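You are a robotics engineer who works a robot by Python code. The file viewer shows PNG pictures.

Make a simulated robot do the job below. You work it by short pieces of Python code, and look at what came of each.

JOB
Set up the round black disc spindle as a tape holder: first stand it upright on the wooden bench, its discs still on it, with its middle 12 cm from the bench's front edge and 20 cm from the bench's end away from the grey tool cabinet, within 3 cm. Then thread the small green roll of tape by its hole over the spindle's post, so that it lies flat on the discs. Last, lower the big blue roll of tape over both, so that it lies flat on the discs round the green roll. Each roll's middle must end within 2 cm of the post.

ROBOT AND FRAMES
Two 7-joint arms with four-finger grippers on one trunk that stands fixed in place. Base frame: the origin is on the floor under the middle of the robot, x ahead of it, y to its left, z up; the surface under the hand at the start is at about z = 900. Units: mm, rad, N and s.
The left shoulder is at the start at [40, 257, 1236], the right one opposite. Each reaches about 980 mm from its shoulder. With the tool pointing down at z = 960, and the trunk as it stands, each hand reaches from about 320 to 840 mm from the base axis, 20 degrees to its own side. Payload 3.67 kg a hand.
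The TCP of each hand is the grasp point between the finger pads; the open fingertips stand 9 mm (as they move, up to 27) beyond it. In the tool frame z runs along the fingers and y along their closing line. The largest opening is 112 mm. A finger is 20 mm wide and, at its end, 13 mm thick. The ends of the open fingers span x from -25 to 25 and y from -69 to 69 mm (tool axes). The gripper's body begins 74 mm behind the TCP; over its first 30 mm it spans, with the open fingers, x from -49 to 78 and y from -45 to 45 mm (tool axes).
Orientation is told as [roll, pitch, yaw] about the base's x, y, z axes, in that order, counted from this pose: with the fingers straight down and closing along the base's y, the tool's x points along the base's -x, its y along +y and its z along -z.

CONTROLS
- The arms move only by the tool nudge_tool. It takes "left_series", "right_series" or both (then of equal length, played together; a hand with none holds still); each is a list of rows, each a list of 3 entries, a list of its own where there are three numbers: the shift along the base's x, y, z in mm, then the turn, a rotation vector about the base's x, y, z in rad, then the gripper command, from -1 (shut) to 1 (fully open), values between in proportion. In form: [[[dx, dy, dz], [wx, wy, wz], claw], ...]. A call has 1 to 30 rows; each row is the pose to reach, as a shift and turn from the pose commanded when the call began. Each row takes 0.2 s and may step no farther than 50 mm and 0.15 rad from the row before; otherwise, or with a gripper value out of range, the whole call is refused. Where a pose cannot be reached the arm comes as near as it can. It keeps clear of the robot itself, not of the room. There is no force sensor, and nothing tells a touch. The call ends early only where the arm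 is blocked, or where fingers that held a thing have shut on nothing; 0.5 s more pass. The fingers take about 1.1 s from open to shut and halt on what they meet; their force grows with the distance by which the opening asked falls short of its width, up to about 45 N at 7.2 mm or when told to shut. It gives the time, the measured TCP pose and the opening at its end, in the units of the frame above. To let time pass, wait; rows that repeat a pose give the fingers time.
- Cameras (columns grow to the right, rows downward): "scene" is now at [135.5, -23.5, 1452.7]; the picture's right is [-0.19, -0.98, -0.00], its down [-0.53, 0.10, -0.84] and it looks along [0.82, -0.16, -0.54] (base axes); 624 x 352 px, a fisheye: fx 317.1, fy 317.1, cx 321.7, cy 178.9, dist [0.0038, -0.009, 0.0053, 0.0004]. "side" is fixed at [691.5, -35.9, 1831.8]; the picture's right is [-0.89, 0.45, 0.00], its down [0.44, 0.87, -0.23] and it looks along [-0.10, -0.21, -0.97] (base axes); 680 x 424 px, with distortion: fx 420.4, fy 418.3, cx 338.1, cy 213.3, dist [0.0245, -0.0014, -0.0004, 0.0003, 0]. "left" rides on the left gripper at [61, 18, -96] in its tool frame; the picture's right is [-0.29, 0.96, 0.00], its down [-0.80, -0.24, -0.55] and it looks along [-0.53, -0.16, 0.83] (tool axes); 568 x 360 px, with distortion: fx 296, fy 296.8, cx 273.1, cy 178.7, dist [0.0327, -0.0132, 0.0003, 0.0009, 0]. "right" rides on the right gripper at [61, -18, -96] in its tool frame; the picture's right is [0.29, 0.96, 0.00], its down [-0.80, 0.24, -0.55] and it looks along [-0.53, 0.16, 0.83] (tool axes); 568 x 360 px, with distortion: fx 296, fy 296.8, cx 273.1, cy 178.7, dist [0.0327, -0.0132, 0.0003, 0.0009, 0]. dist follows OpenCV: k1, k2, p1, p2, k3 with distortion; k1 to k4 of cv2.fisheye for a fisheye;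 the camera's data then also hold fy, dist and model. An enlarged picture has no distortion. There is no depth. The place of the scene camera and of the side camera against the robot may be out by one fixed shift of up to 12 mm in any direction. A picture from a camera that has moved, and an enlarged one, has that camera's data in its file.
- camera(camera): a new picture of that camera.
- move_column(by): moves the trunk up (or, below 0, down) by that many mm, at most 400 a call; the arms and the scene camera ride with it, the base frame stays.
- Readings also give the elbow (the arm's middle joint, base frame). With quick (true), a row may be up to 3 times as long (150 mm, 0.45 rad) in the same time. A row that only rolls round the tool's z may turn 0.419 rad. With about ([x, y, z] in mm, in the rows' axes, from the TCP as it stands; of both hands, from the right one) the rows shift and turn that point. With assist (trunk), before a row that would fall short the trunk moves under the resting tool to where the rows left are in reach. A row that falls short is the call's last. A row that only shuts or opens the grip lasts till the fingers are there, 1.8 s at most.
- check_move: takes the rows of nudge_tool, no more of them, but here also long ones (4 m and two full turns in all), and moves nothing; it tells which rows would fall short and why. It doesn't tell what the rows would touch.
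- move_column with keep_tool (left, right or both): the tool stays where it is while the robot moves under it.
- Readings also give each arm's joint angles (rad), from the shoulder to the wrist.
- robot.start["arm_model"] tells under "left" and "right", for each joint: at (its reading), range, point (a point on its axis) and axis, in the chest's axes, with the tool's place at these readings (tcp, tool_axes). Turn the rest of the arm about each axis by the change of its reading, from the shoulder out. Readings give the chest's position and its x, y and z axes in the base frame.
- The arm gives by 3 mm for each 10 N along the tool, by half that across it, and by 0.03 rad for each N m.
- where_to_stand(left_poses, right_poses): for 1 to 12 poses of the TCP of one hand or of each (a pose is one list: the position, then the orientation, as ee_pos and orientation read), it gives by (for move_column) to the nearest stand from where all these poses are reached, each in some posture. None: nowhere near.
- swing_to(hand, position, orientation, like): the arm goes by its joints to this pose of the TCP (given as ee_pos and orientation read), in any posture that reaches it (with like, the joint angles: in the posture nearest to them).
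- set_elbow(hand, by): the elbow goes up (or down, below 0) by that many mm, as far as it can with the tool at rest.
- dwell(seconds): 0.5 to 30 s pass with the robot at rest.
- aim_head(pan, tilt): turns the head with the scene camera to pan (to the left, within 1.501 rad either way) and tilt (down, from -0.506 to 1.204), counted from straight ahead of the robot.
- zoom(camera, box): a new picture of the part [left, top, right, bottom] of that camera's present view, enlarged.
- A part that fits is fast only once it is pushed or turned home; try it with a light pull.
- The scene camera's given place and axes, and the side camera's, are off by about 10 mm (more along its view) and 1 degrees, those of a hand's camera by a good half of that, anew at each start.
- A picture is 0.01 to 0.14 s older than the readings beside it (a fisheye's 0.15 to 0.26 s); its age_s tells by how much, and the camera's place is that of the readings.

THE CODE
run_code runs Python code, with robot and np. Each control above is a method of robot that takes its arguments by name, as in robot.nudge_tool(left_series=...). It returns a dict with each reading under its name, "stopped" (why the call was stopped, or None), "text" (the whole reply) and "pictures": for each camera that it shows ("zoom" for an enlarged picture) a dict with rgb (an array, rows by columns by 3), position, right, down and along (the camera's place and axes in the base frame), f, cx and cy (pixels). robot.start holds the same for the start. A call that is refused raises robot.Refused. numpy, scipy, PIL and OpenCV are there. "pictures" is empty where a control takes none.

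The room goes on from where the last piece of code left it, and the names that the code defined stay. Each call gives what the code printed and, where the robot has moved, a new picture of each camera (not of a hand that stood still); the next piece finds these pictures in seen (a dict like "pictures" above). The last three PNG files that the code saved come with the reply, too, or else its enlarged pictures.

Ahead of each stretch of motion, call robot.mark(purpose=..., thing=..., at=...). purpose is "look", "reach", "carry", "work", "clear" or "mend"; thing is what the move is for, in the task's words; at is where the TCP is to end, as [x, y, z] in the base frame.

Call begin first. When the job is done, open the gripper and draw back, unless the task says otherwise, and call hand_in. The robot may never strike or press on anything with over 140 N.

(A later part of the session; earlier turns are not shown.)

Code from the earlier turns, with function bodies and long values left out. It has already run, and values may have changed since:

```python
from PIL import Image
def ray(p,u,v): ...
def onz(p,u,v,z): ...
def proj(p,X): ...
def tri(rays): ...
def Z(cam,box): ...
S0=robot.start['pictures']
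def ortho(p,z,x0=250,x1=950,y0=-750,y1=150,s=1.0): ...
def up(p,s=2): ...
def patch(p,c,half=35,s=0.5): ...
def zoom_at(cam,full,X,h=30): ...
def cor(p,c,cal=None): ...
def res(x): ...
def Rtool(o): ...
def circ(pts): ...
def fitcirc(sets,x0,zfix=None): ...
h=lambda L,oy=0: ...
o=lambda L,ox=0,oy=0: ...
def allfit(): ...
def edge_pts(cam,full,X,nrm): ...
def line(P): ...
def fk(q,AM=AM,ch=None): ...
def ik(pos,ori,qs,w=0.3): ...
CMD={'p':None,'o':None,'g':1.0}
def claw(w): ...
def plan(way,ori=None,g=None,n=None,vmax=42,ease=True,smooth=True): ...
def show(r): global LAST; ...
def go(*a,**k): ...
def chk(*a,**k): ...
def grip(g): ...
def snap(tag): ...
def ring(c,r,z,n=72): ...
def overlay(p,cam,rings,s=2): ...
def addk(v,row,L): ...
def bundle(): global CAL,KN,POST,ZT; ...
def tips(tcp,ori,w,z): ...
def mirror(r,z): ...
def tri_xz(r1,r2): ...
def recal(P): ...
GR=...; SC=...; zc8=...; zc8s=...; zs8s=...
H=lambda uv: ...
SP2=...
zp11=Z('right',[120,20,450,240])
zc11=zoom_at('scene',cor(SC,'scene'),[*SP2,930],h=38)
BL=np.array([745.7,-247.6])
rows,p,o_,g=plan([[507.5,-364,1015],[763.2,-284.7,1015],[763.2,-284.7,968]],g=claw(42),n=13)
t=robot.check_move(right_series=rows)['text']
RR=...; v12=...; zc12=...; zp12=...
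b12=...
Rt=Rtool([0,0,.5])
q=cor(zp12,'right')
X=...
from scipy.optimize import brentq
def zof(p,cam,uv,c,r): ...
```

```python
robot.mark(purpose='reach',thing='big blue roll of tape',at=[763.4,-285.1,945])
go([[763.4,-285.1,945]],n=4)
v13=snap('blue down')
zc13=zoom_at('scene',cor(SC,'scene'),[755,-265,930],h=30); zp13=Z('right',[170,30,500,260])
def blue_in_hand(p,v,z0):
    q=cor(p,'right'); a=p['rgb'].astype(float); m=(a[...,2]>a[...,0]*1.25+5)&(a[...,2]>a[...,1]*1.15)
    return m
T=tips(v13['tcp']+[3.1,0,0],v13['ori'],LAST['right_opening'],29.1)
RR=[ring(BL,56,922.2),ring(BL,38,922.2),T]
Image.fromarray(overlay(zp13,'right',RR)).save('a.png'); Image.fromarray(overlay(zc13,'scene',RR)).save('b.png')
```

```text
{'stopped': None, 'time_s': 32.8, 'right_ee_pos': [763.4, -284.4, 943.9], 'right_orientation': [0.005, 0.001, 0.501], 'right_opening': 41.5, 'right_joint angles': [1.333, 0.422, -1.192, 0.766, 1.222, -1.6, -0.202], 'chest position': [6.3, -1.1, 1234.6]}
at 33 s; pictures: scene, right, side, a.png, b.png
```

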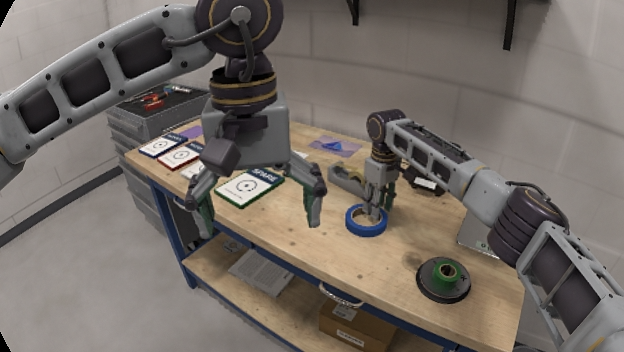

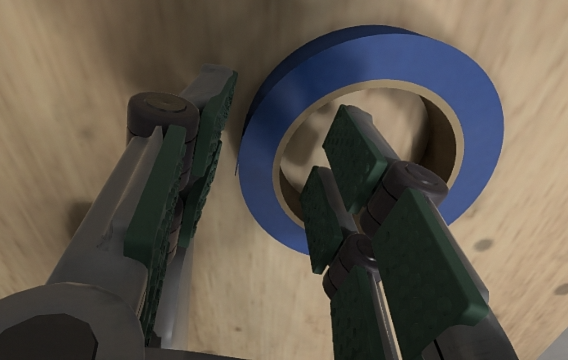

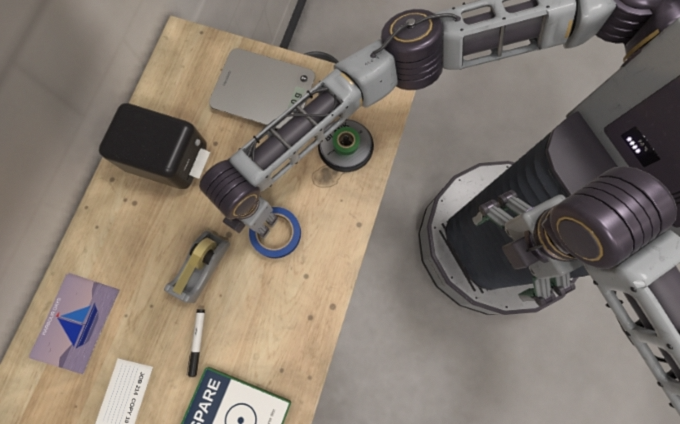

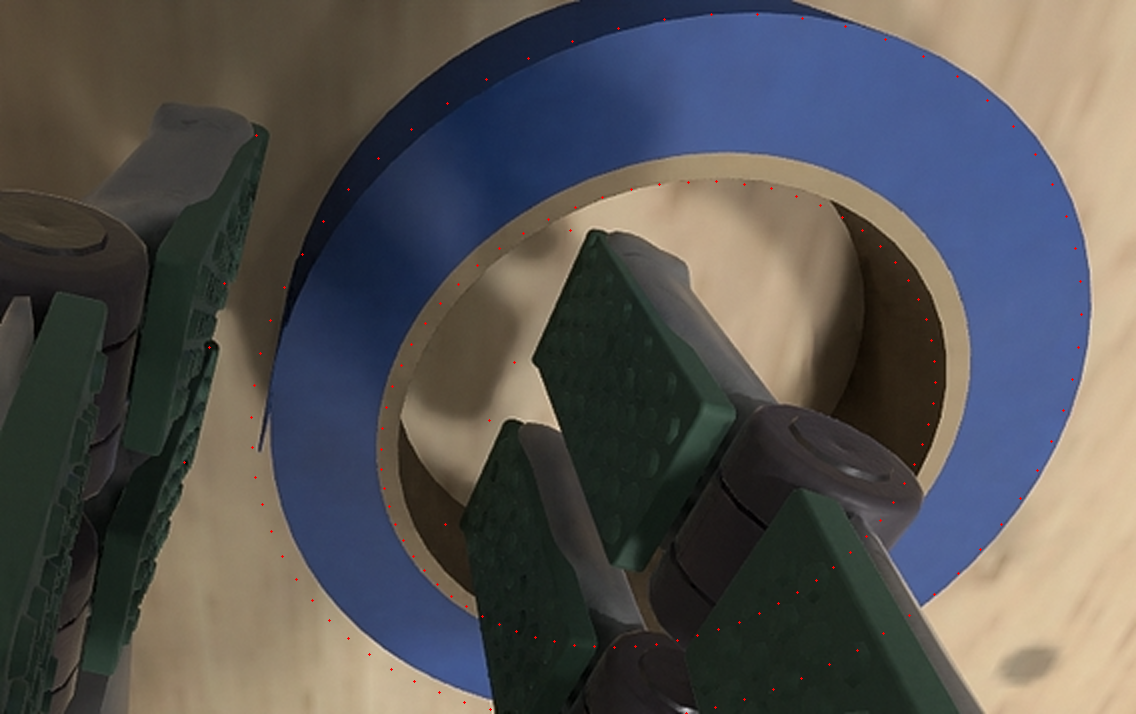

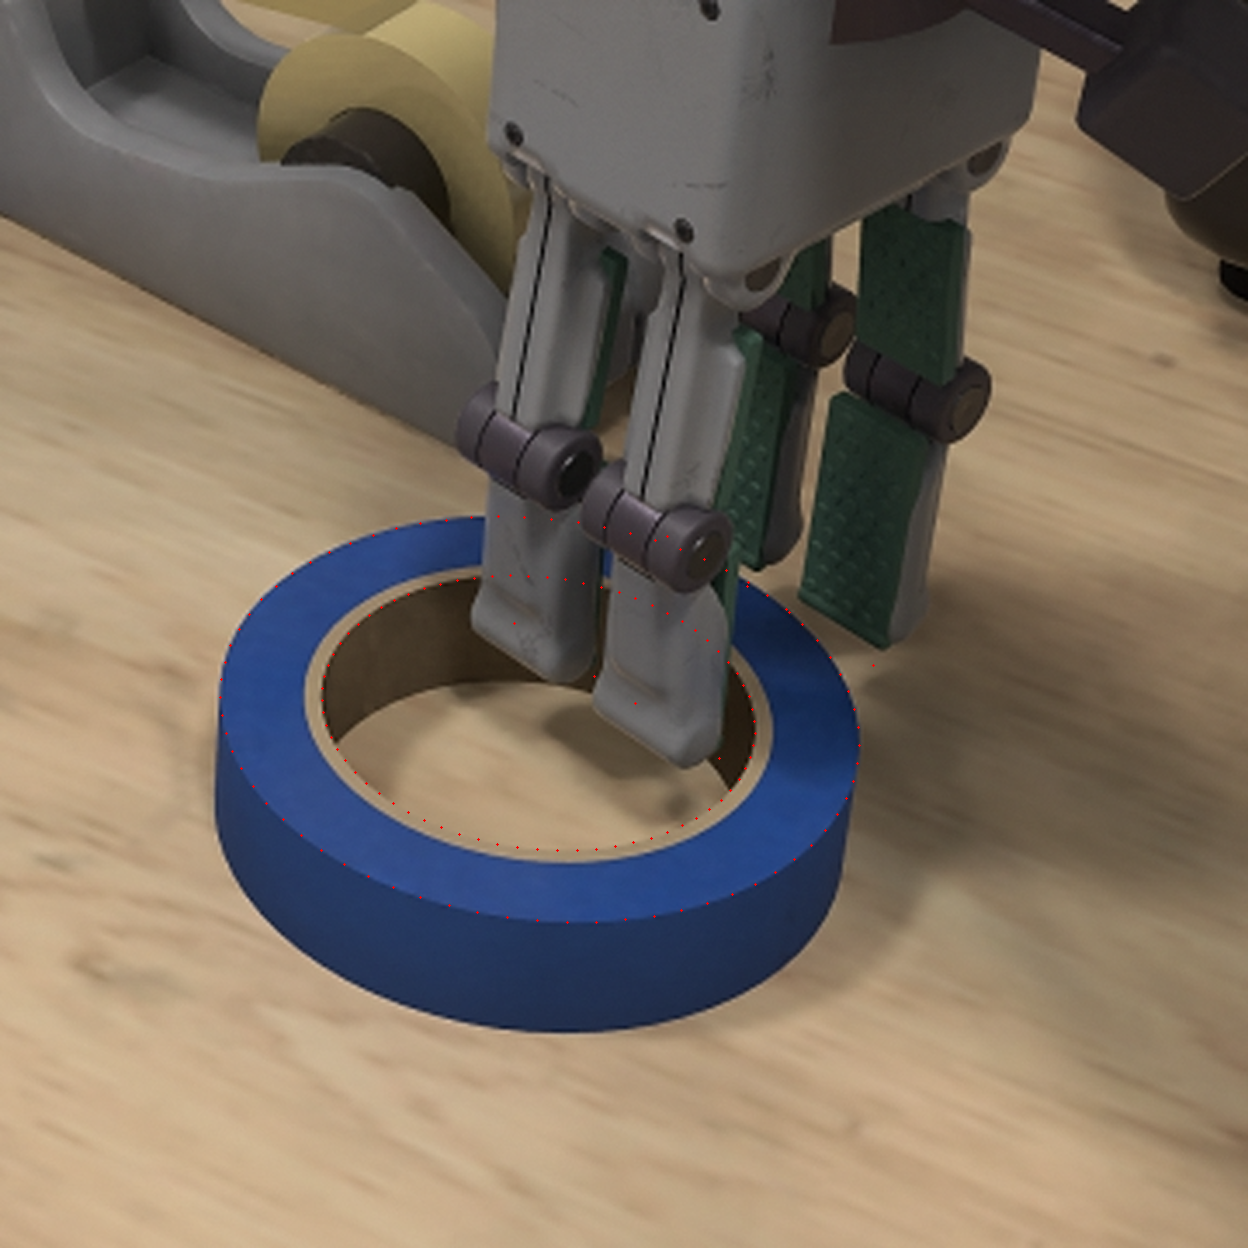

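```python
grip(claw(20))
v14=snap('blue grip'); zp14=Z('right',[170,10,520,270]); zc14=zoom_at('scene',cor(SC,'scene'),[755,-265,930],h=30)
robot.mark(purpose='carry',thing='big blue roll of tape',at=[528,-402,962])
if 22<LAST['right_opening']<31:
    go([[763.4,-285.1,962]],n=3)
    v15=snap('blue lift'); zp15=Z('right',[170,10,520,270]); zc15=zoom_at('scene',cor(SC,'scene'),[755,-265,930],h=30)
    Image.fromarray(np.vstack([up(zp14),up(zp15)])).save('a.png'); Image.fromarray(up(zc14)).save('b.png'); Image.fromarray(up(zc15)).save('c.png')
```

```text
{'stopped': None, 'time_s': 33.9, 'right_ee_pos': [763.4, -284.1, 944.2], 'right_orientation': [0.004, -0.003, 0.499], 'right_opening': 24.8, 'right_joint angles': [1.332, 0.424, -1.19, 0.773, 1.222, -1.599, -0.199], 'chest position': [6.2, -1.0, 1234.6]}
{'stopped': None, 'time_s': 34.9, 'right_ee_pos': [764.0, -285.2, 962.3], 'right_orientation': [0.001, -0.002, 0.498], 'right_opening': 24.8, 'right_joint angles': [1.349, 0.433, -1.182, 0.791, 1.22, -1.625, -0.192], 'chest position': [6.3, -1.0, 1234.6]}
at 35 s; pictures: scene, right, side, a.png, b.png, c.png
```

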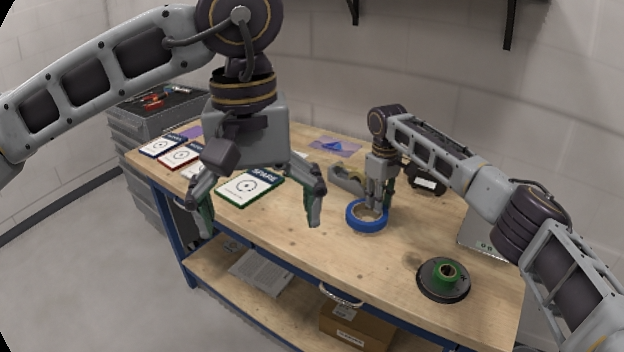

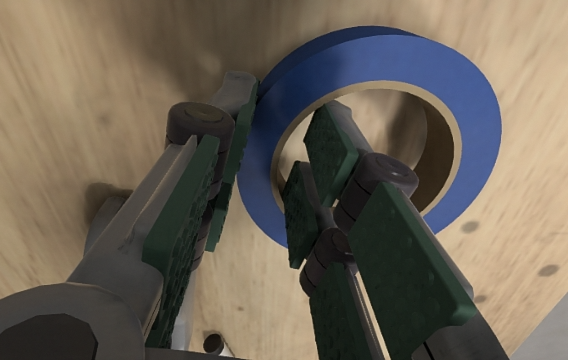

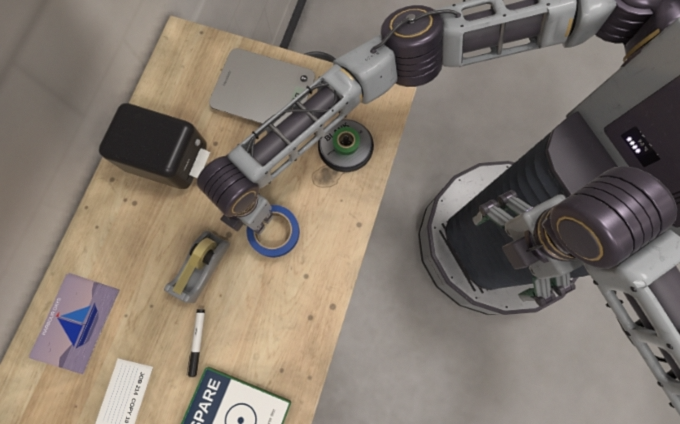

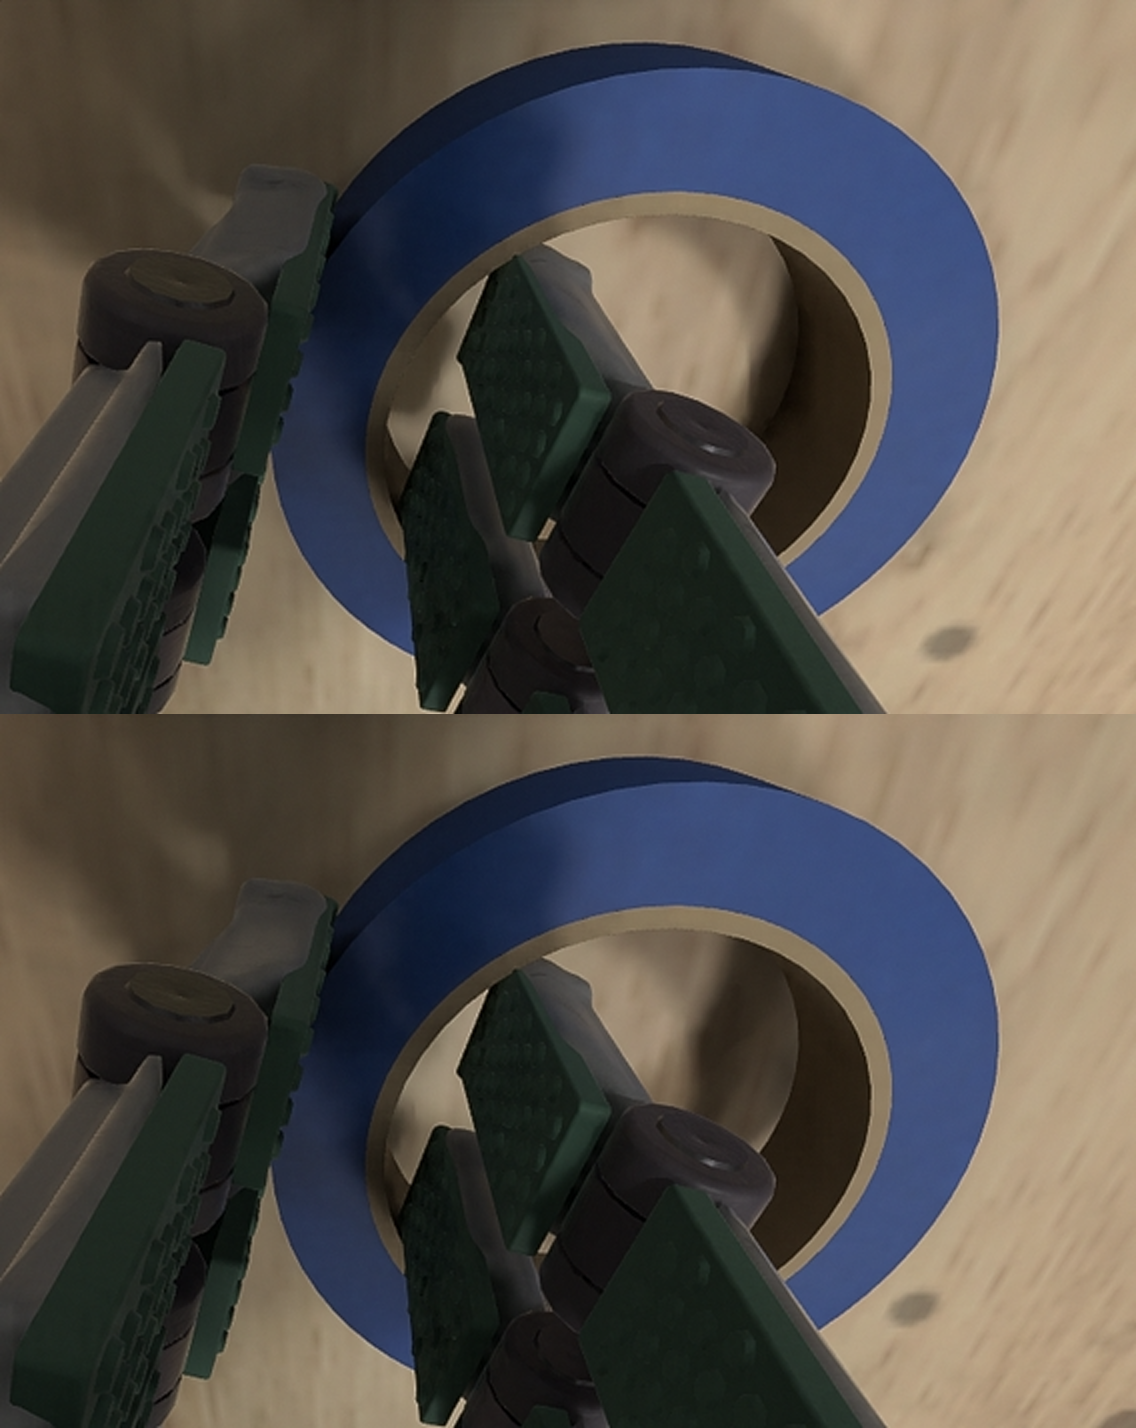

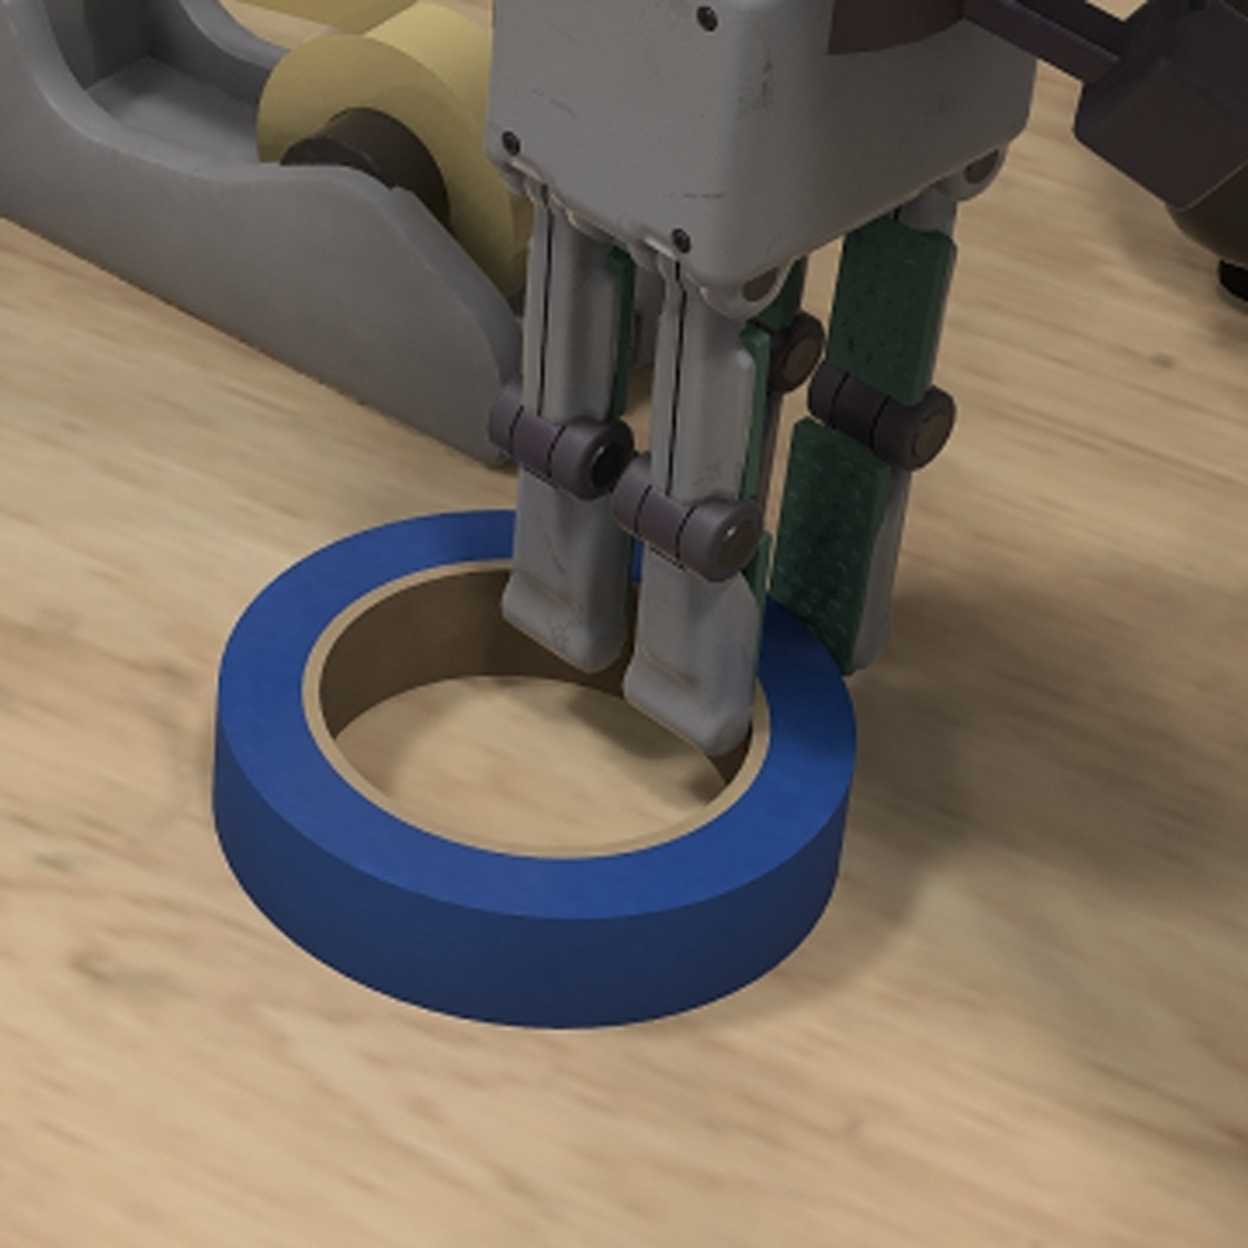

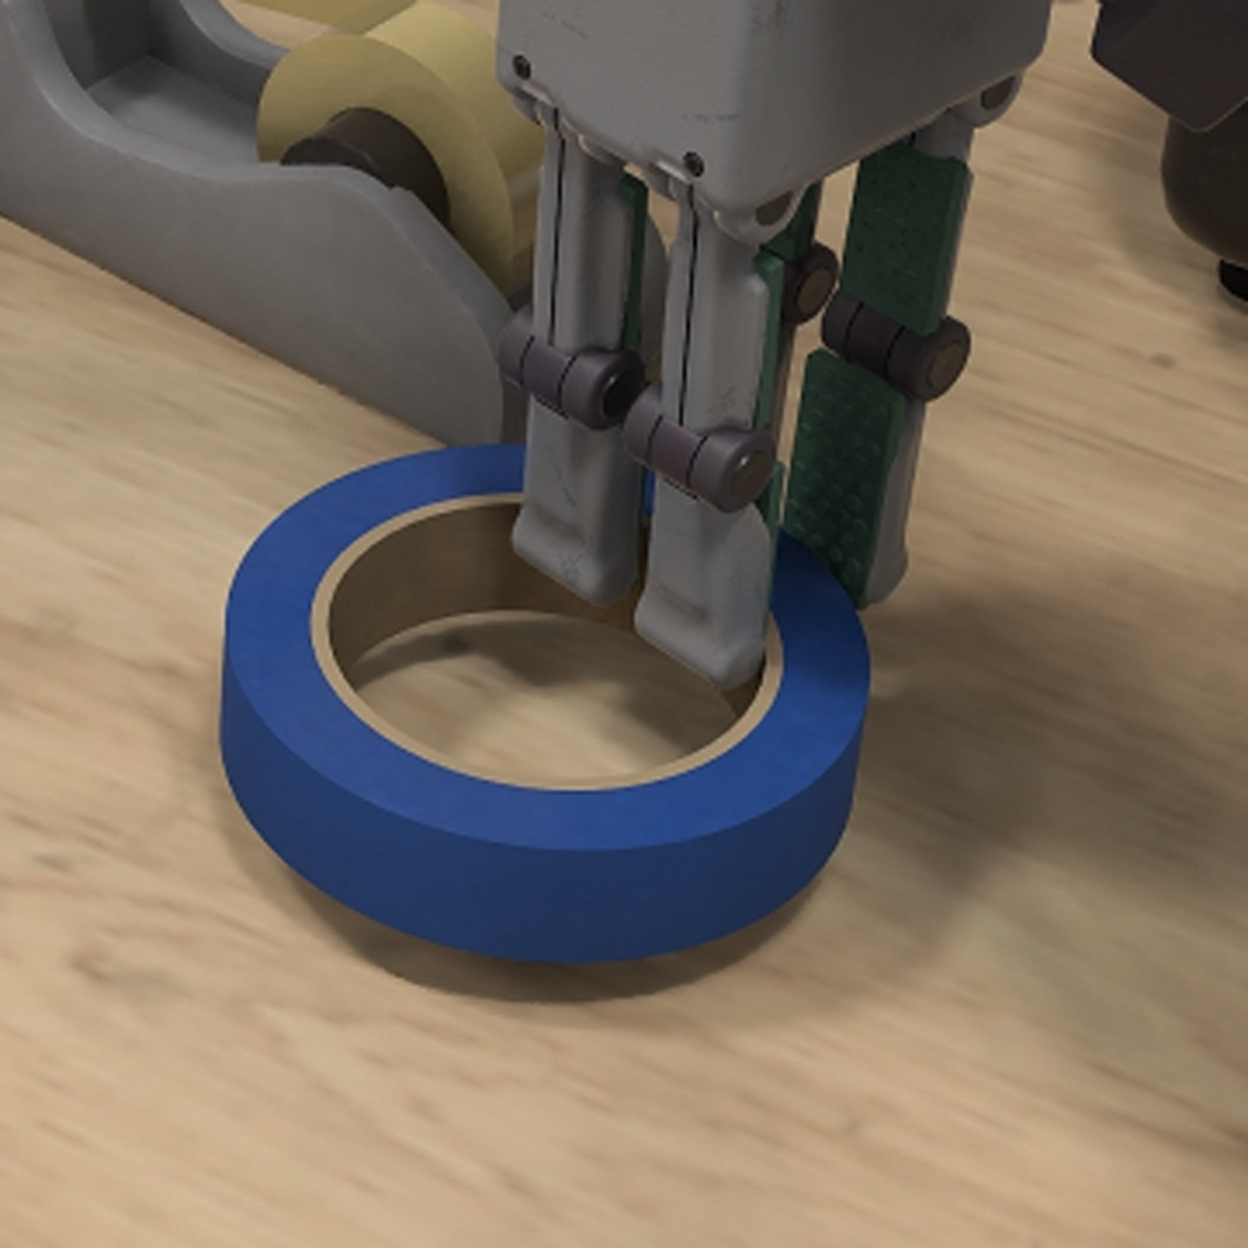

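```python
zs15=zoom_at('side',cor(S0['side'],'side'),[*SP2,925],h=36)
robot.mark(purpose='carry',thing='big blue roll of tape',at=[527,-401,962])
W=[[763.4,-285.1,1022],[527.2,-401.3,1022],[527.2,-401.3,991]]
t=chk(W,n=14); print(t)
if 'every row' in t:
    go(W,n=14)
    v16=snap('blue over'); zp16=Z('right',[170,10,520,270])
    zc16=zoom_at('scene',cor(SC,'scene'),[*SP2,945],h=40); zs16=zoom_at('side',cor(S0['side'],'side'),[*SP2,945],h=36)
    zt=922.2+v16['tcp'][2]-944.2
    RR=[ring(SP2,56,zt),ring(SP2,38,zt),ring(SP2,60,914.8),ring(SP2,31,933.8),ring(SP2,4,946.8,12)]
    Image.fromarray(overlay(zp16,'right',RR)).save('a.png')
    Image.fromarray(overlay(zc16,'scene',RR)).save('b.png');Image.fromarray(np.vstack([overlay(zs15,'side',RR[2:]),overlay(zs16,'side',RR)])).save('c.png')
```

```text
every row is in reach
{'stopped': None, 'time_s': 38.6, 'right_ee_pos': [528.7, -400.2, 991.5], 'right_orientation': [0.005, 0.003, 0.501], 'right_opening': 24.8, 'right_joint angles': [1.059, 1.25, -1.028, 1.854, 1.436, -1.663, 0.052], 'chest position': [5.7, -2.1, 1235.4]}
at 39 s; pictures: scene, right, side, a.png, b.png, c.png
```

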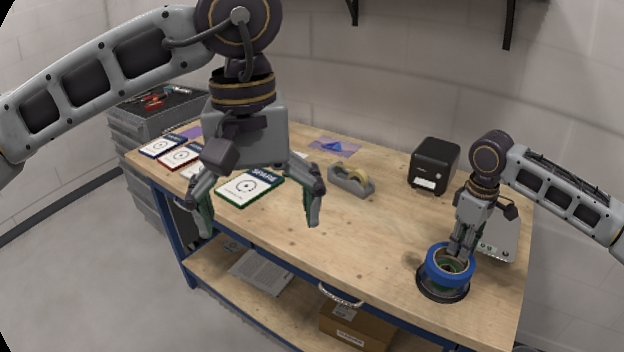

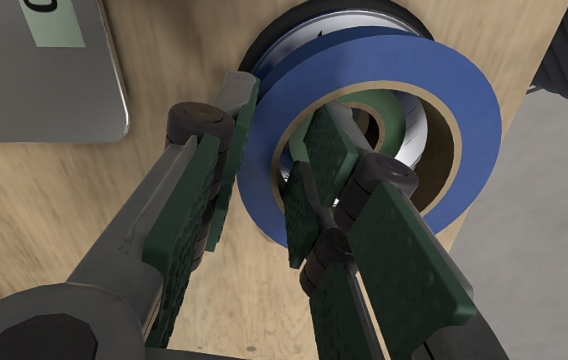

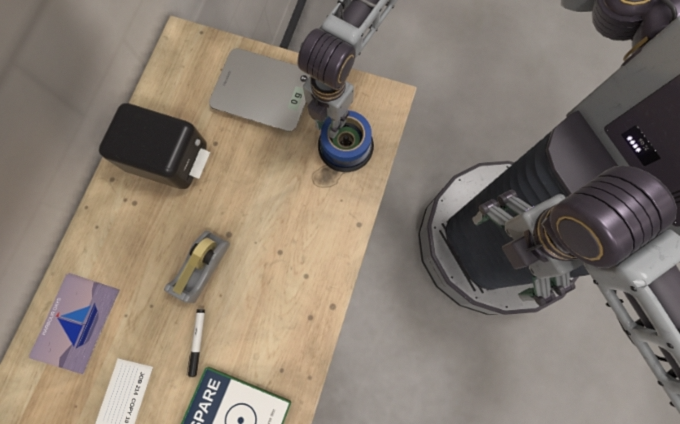

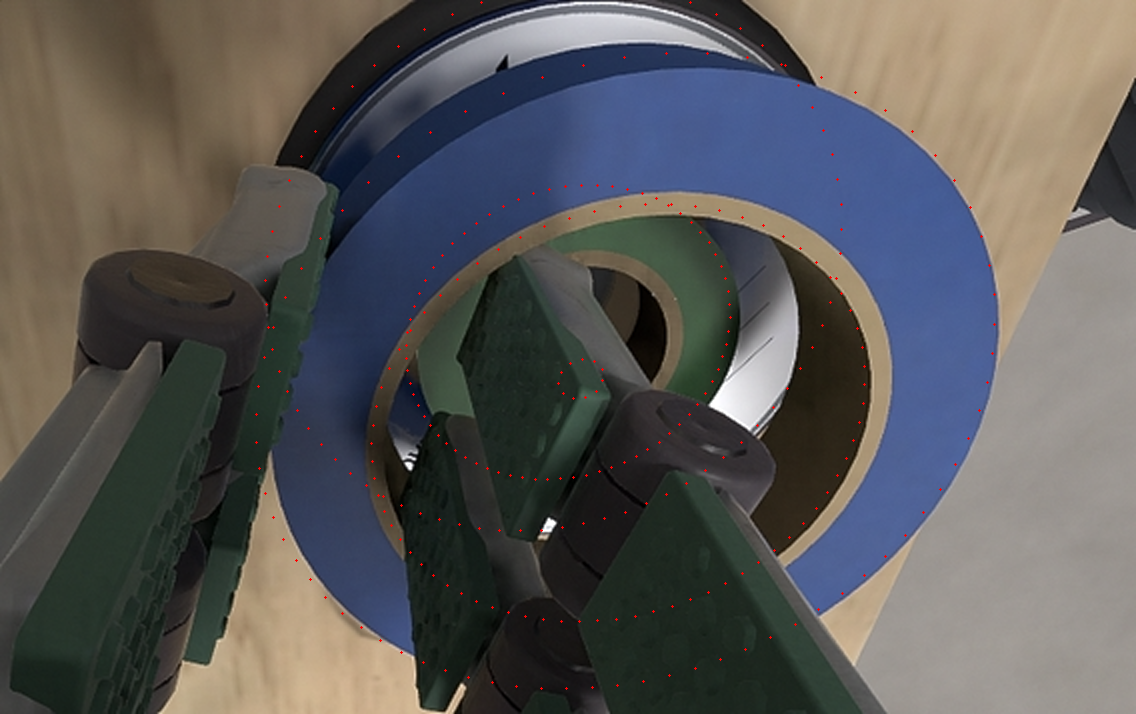

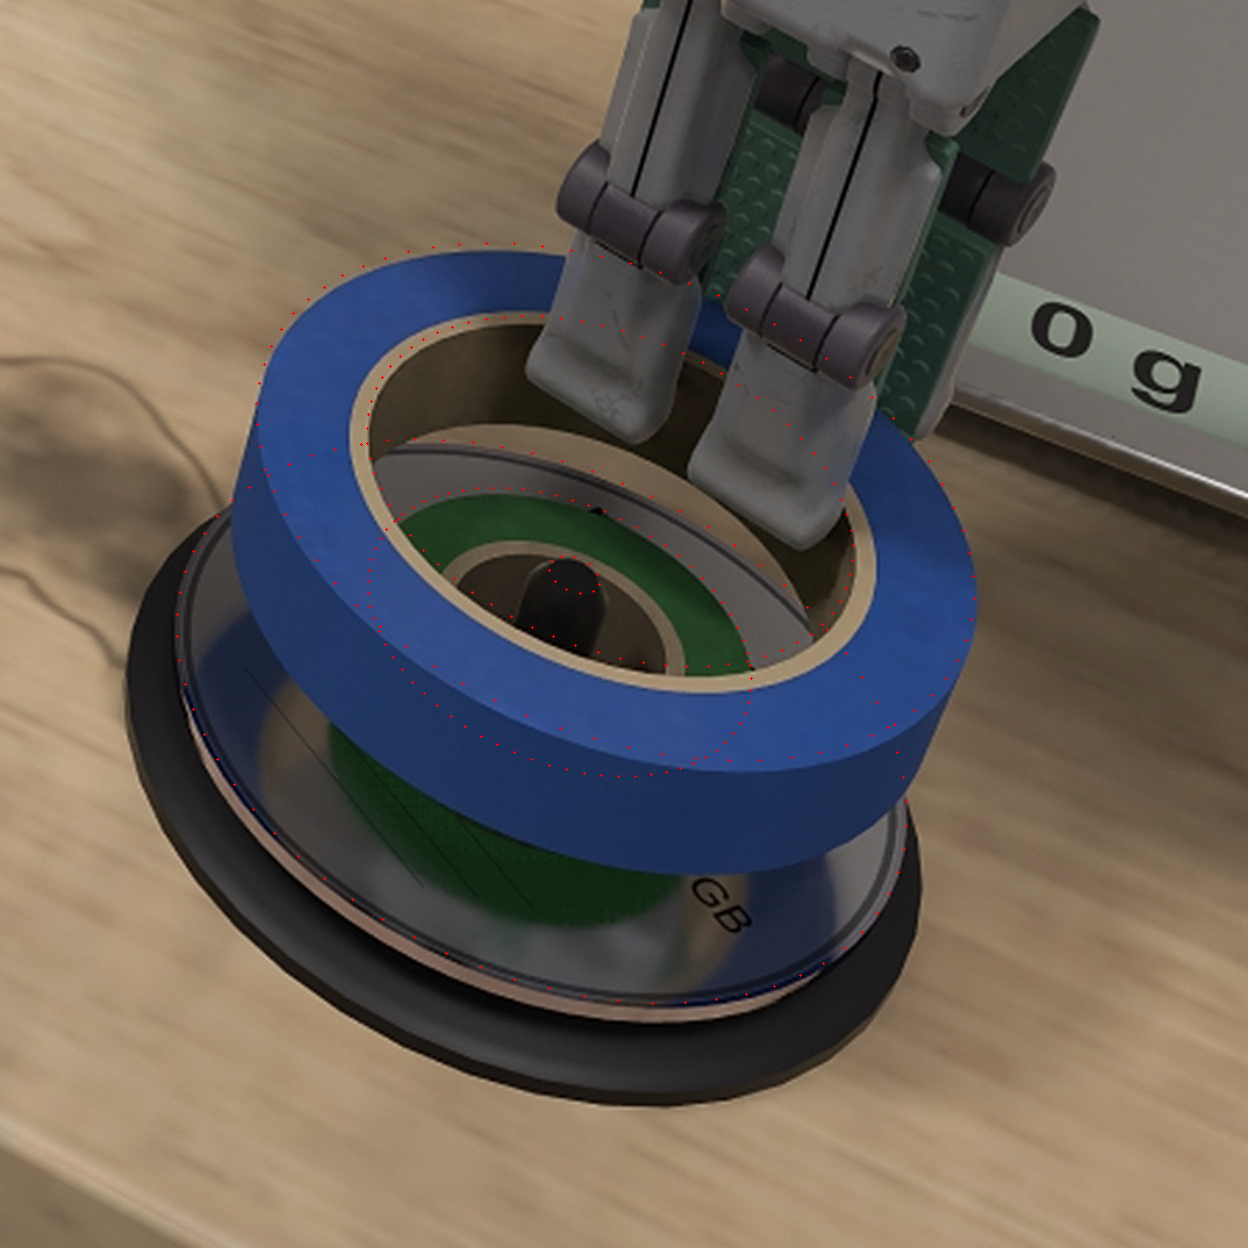

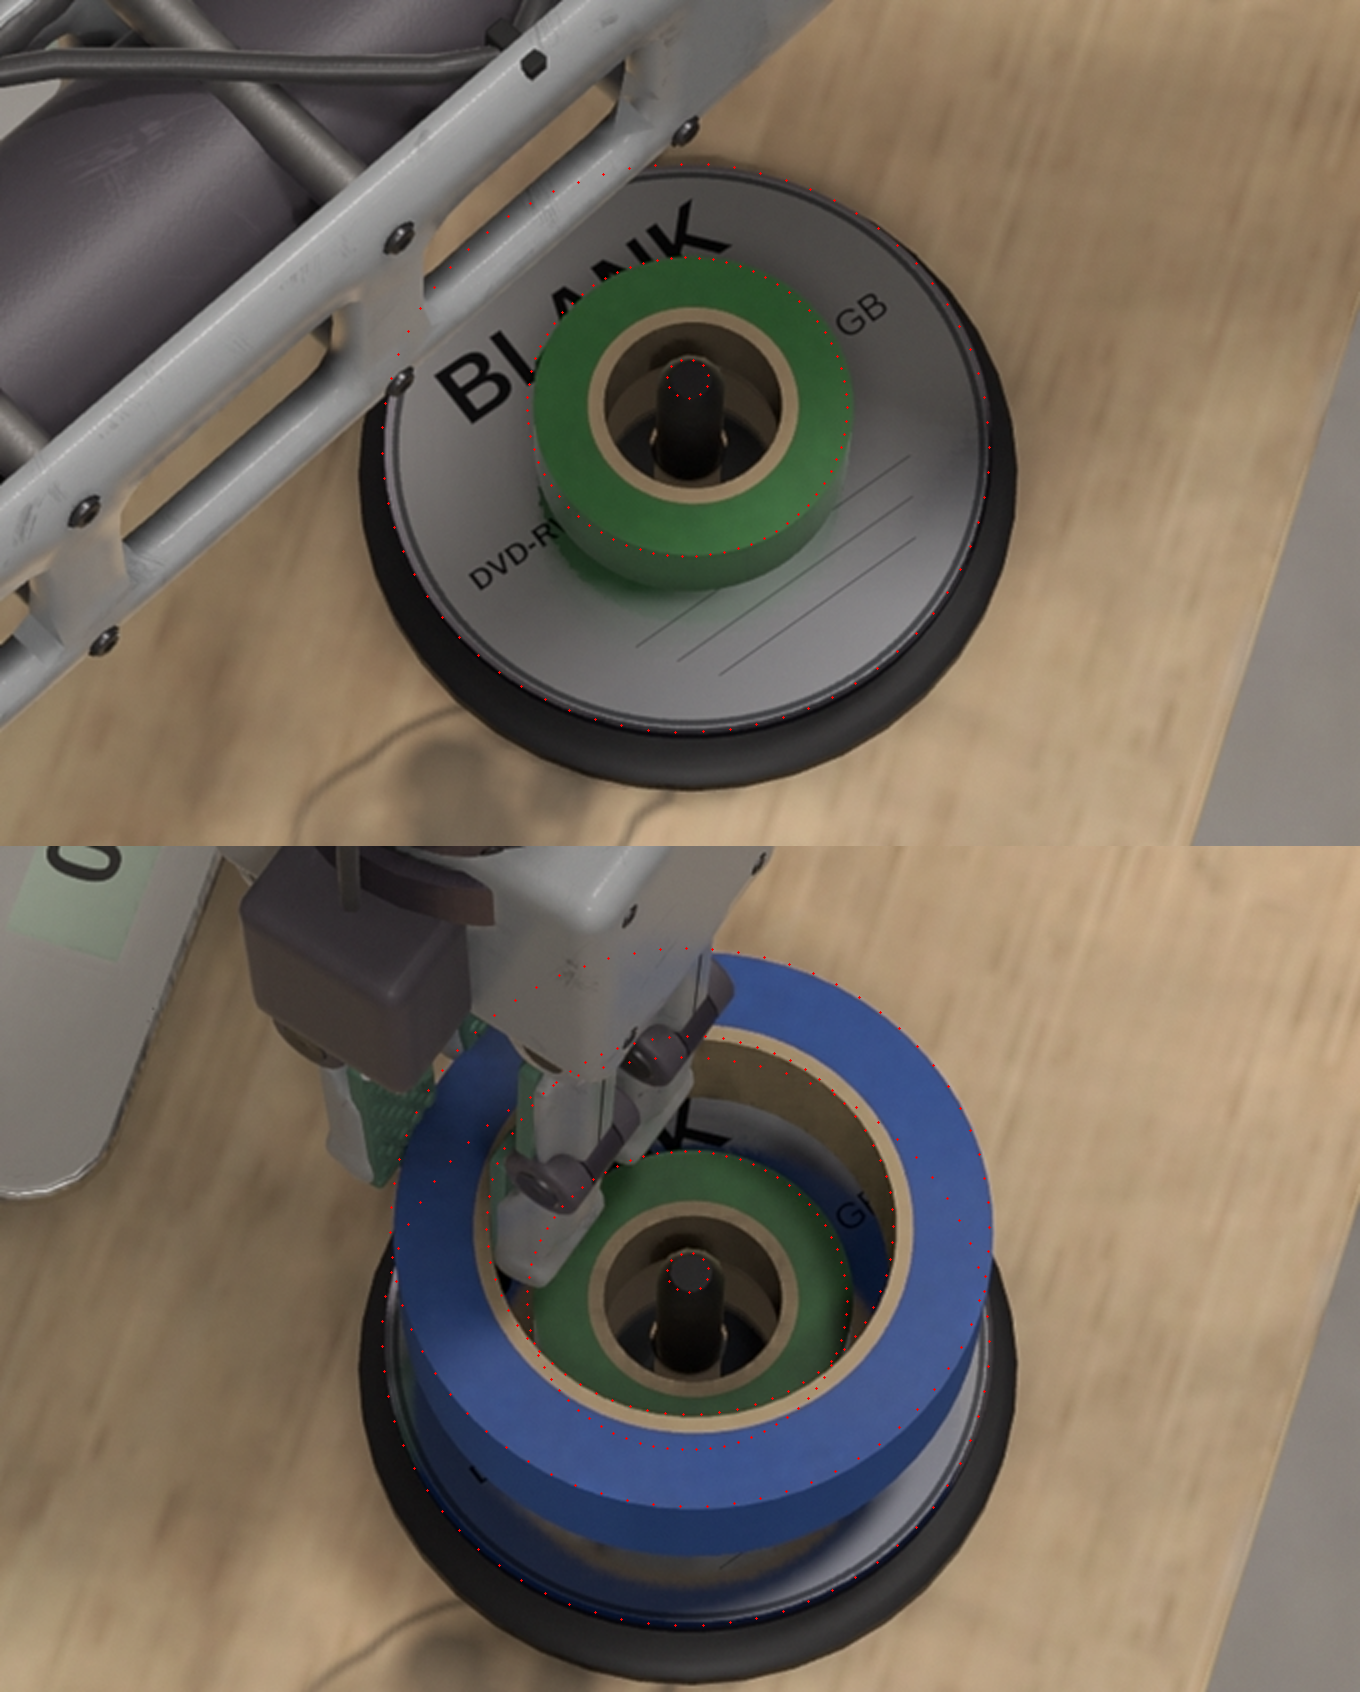

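```python
go([[527.8,-401.3,964]],n=5)
v17=snap('blue set'); zp17=Z('right',[170,10,520,270])
zc17=zoom_at('scene',cor(SC,'scene'),[*SP2,930],h=40); zs17=zoom_at('side',cor(S0['side'],'side'),[*SP2,930],h=36)
RR=[ring(SP2,56,939.6),ring(SP2,56,914.8),ring(SP2,60,914.8),ring(SP2,31,933.8),ring(SP2,4,946.8,12)]
Image.fromarray(overlay(zc17,'scene',RR)).save('b.png');Image.fromarray(np.vstack([overlay(zs17,'side',RR)])).save('c.png')
```

```text
{'stopped': None, 'time_s': 39.9, 'right_ee_pos': [528.3, -401.9, 963.0], 'right_orientation': [0.003, 0.003, 0.501], 'right_opening': 24.8, 'right_joint angles': [1.059, 1.255, -1.093, 1.845, 1.421, -1.6, 0.051], 'chest position': [5.7, -2.1, 1235.2]}
at 40 s; pictures: scene, right, side, b.png, c.png
```

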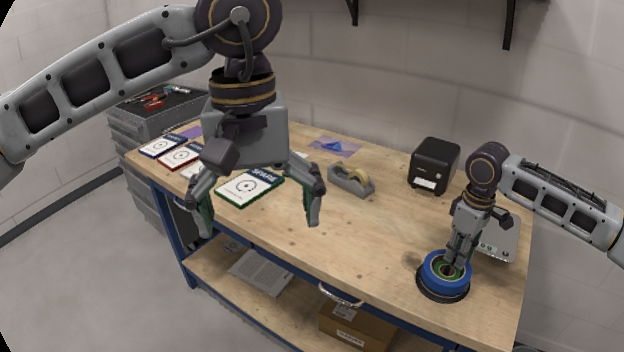

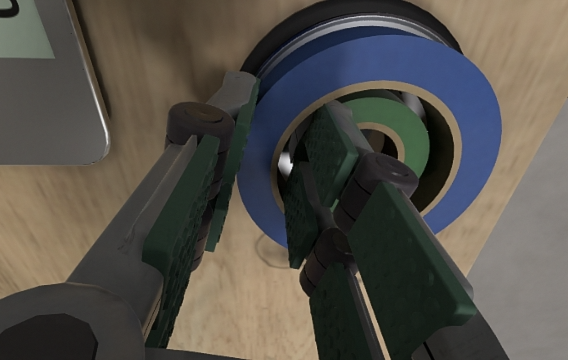

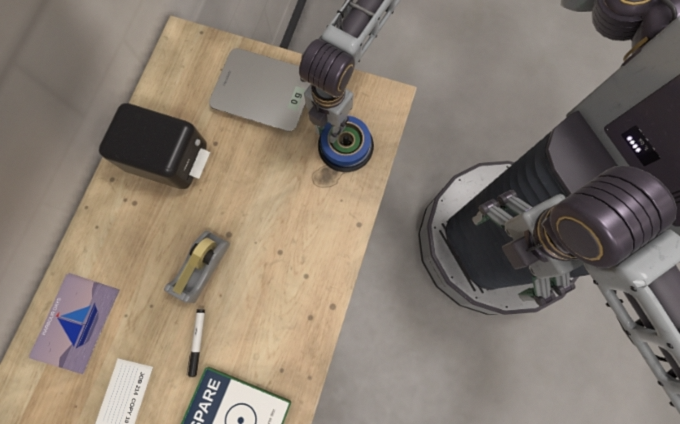

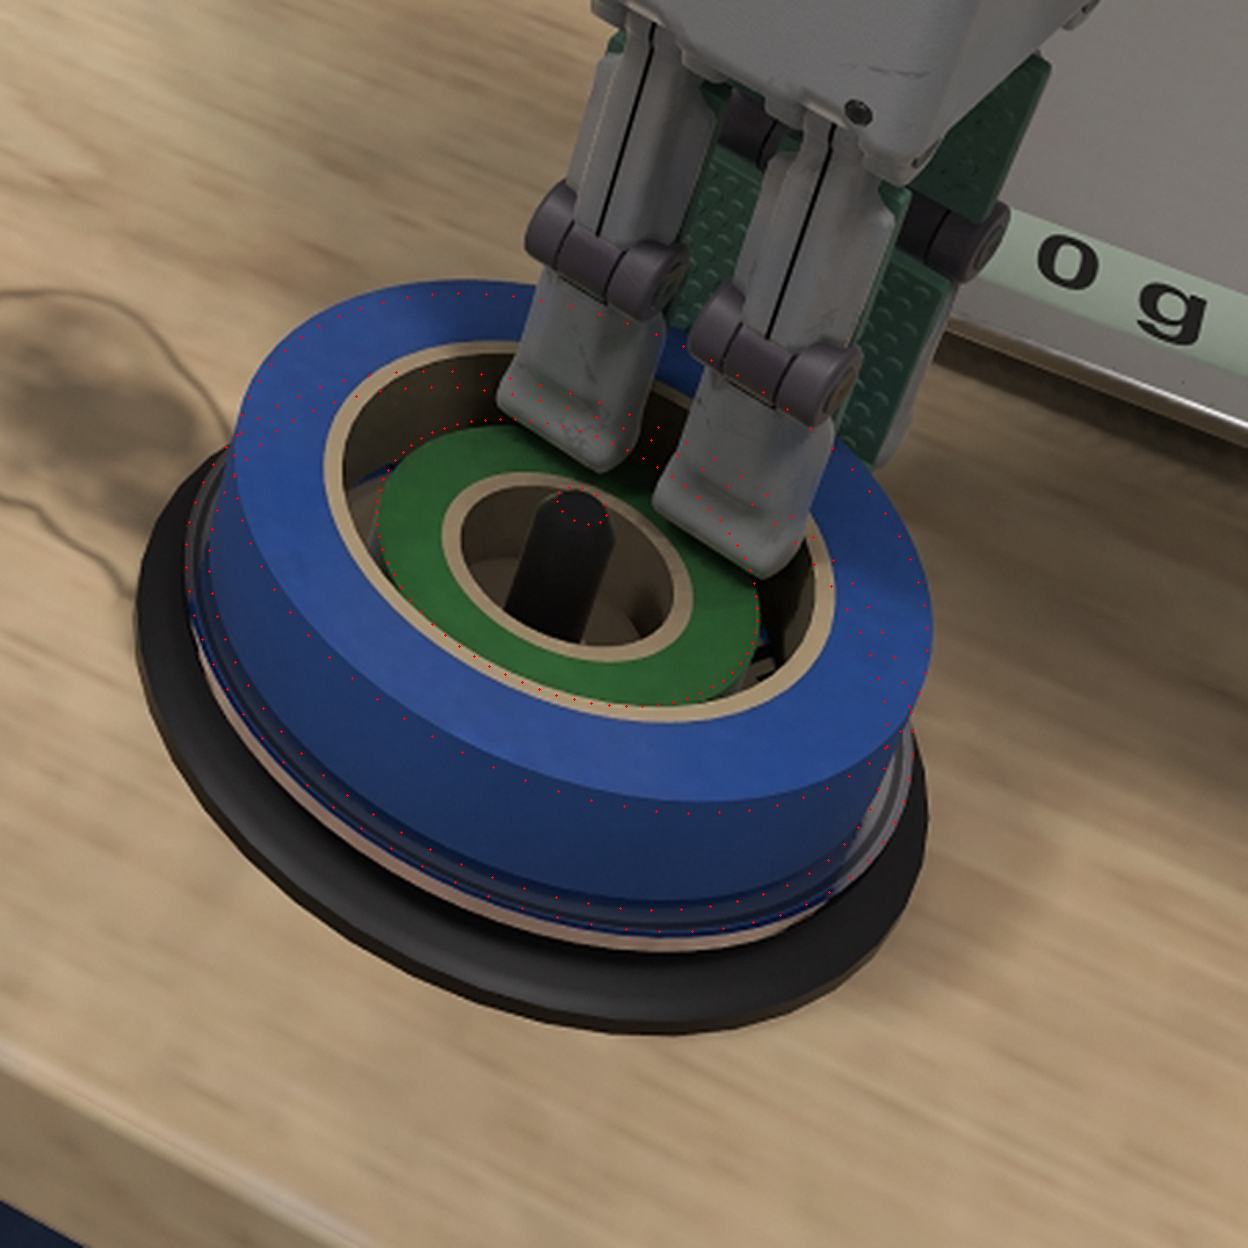

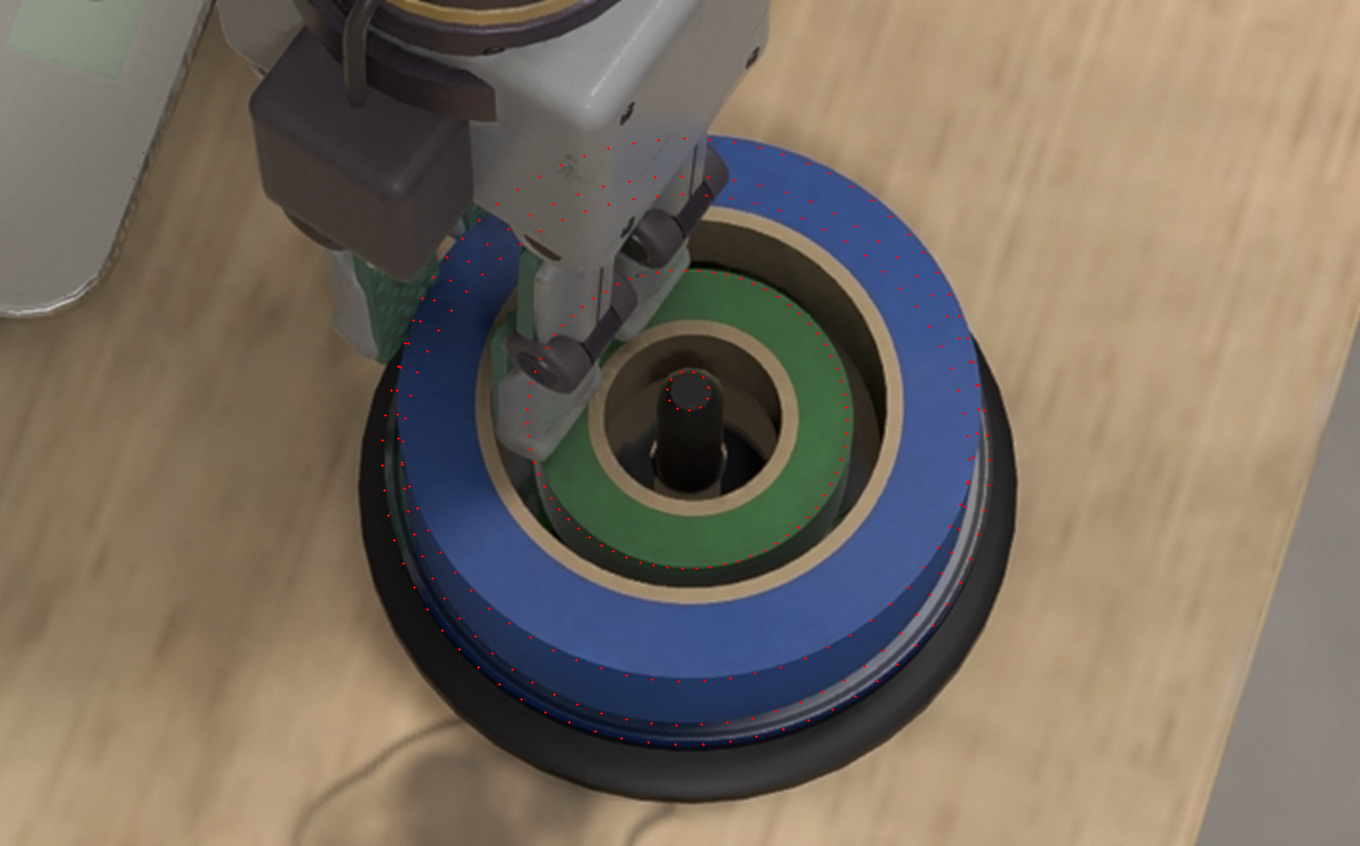

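```python
Rt=Rtool([0,0,.5])
r1=ray(cor(zc17,'scene'),*H((875,470))); r2=ray(cor(zs17,'side'),*H((385,362)))
print('tip',tri([r1,(r2[0]+50*Rt[:,0],r2[1])]))
print('blue',fitcirc([('scene',zc17,h([(234,455),(465,279),(933,625),(700,801)])),('side',zs17,h([(398,410),(740,138),(982,400),(690,679)]))],[510,-364,56,940]))
print('green core',fitcirc([('scene',zc17,h([(442,533),(530,472),(693,600),(607,662)])),('side',zs17,h([(589,418),(693,320),(798,415),(693,516)]))],[510,-364,20,934]))
print('disc',fitcirc([('scene',zc8s,h([(159,555),(435,333),(999,760),(715,980)])),('side',zs8s,h([(384,445),(690,166),(993,445),(690,732)]))],[510,-364,60,914]))
```

```text
tip (array([ 513.9638, -424.1995,  938.7758]), [np.float64(0.6985868971356203), np.float64(0.6985868971359535)])
blue (array([ 510.4048, -363.7157,   56.1696,  943.208 ]), np.float64(0.35729680547258624))
green core (array([ 509.1742, -364.129 ,   20.3785,  933.4101]), np.float64(0.11485812338016999))
disc (array([ 509.9909, -364.1271,   60.0084,  914.9294]), np.float64(0.5382892142566504))
at 40 s; pictures: none, as the robot has not moved
```

```python
go([[527.8,-401.5,962]],n=2)
zc18=zoom_at('scene',cor(SC,'scene'),[*SP2,930],h=40)
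robot.mark(purpose='clear',thing='big blue roll of tape',at=[528,-402,962])
grip(claw(34))
zc19=zoom_at('scene',cor(SC,'scene'),[*SP2,930],h=40); zs19=zoom_at('side',cor(S0['side'],'side'),[*SP2,930],h=36)
Image.fromarray(overlay(zc18,'scene',RR)).save('a.png');Image.fromarray(overlay(zc19,'scene',RR)).save('b.png');Image.fromarray(overlay(zs19,'side',RR)).save('c.png')
```

```text
{'stopped': None, 'time_s': 40.6, 'right_ee_pos': [527.1, -401.4, 962.9], 'right_orientation': [0.005, 0.001, 0.499], 'right_opening': 24.8, 'right_joint angles': [1.056, 1.257, -1.091, 1.847, 1.422, -1.595, 0.049], 'chest position': [5.6, -1.9, 1235.2]}
{'stopped': None, 'time_s': 41.2, 'right_ee_pos': [527.3, -401.1, 962.8], 'right_orientation': [0.009, 0.0, 0.5], 'right_opening': 34.1, 'right_joint angles': [1.056, 1.255, -1.091, 1.843, 1.424, -1.597, 0.049], 'chest position': [5.4, -1.9, 1235.2]}
at 41 s; pictures: scene, right, side, a.png, b.png, c.png
```

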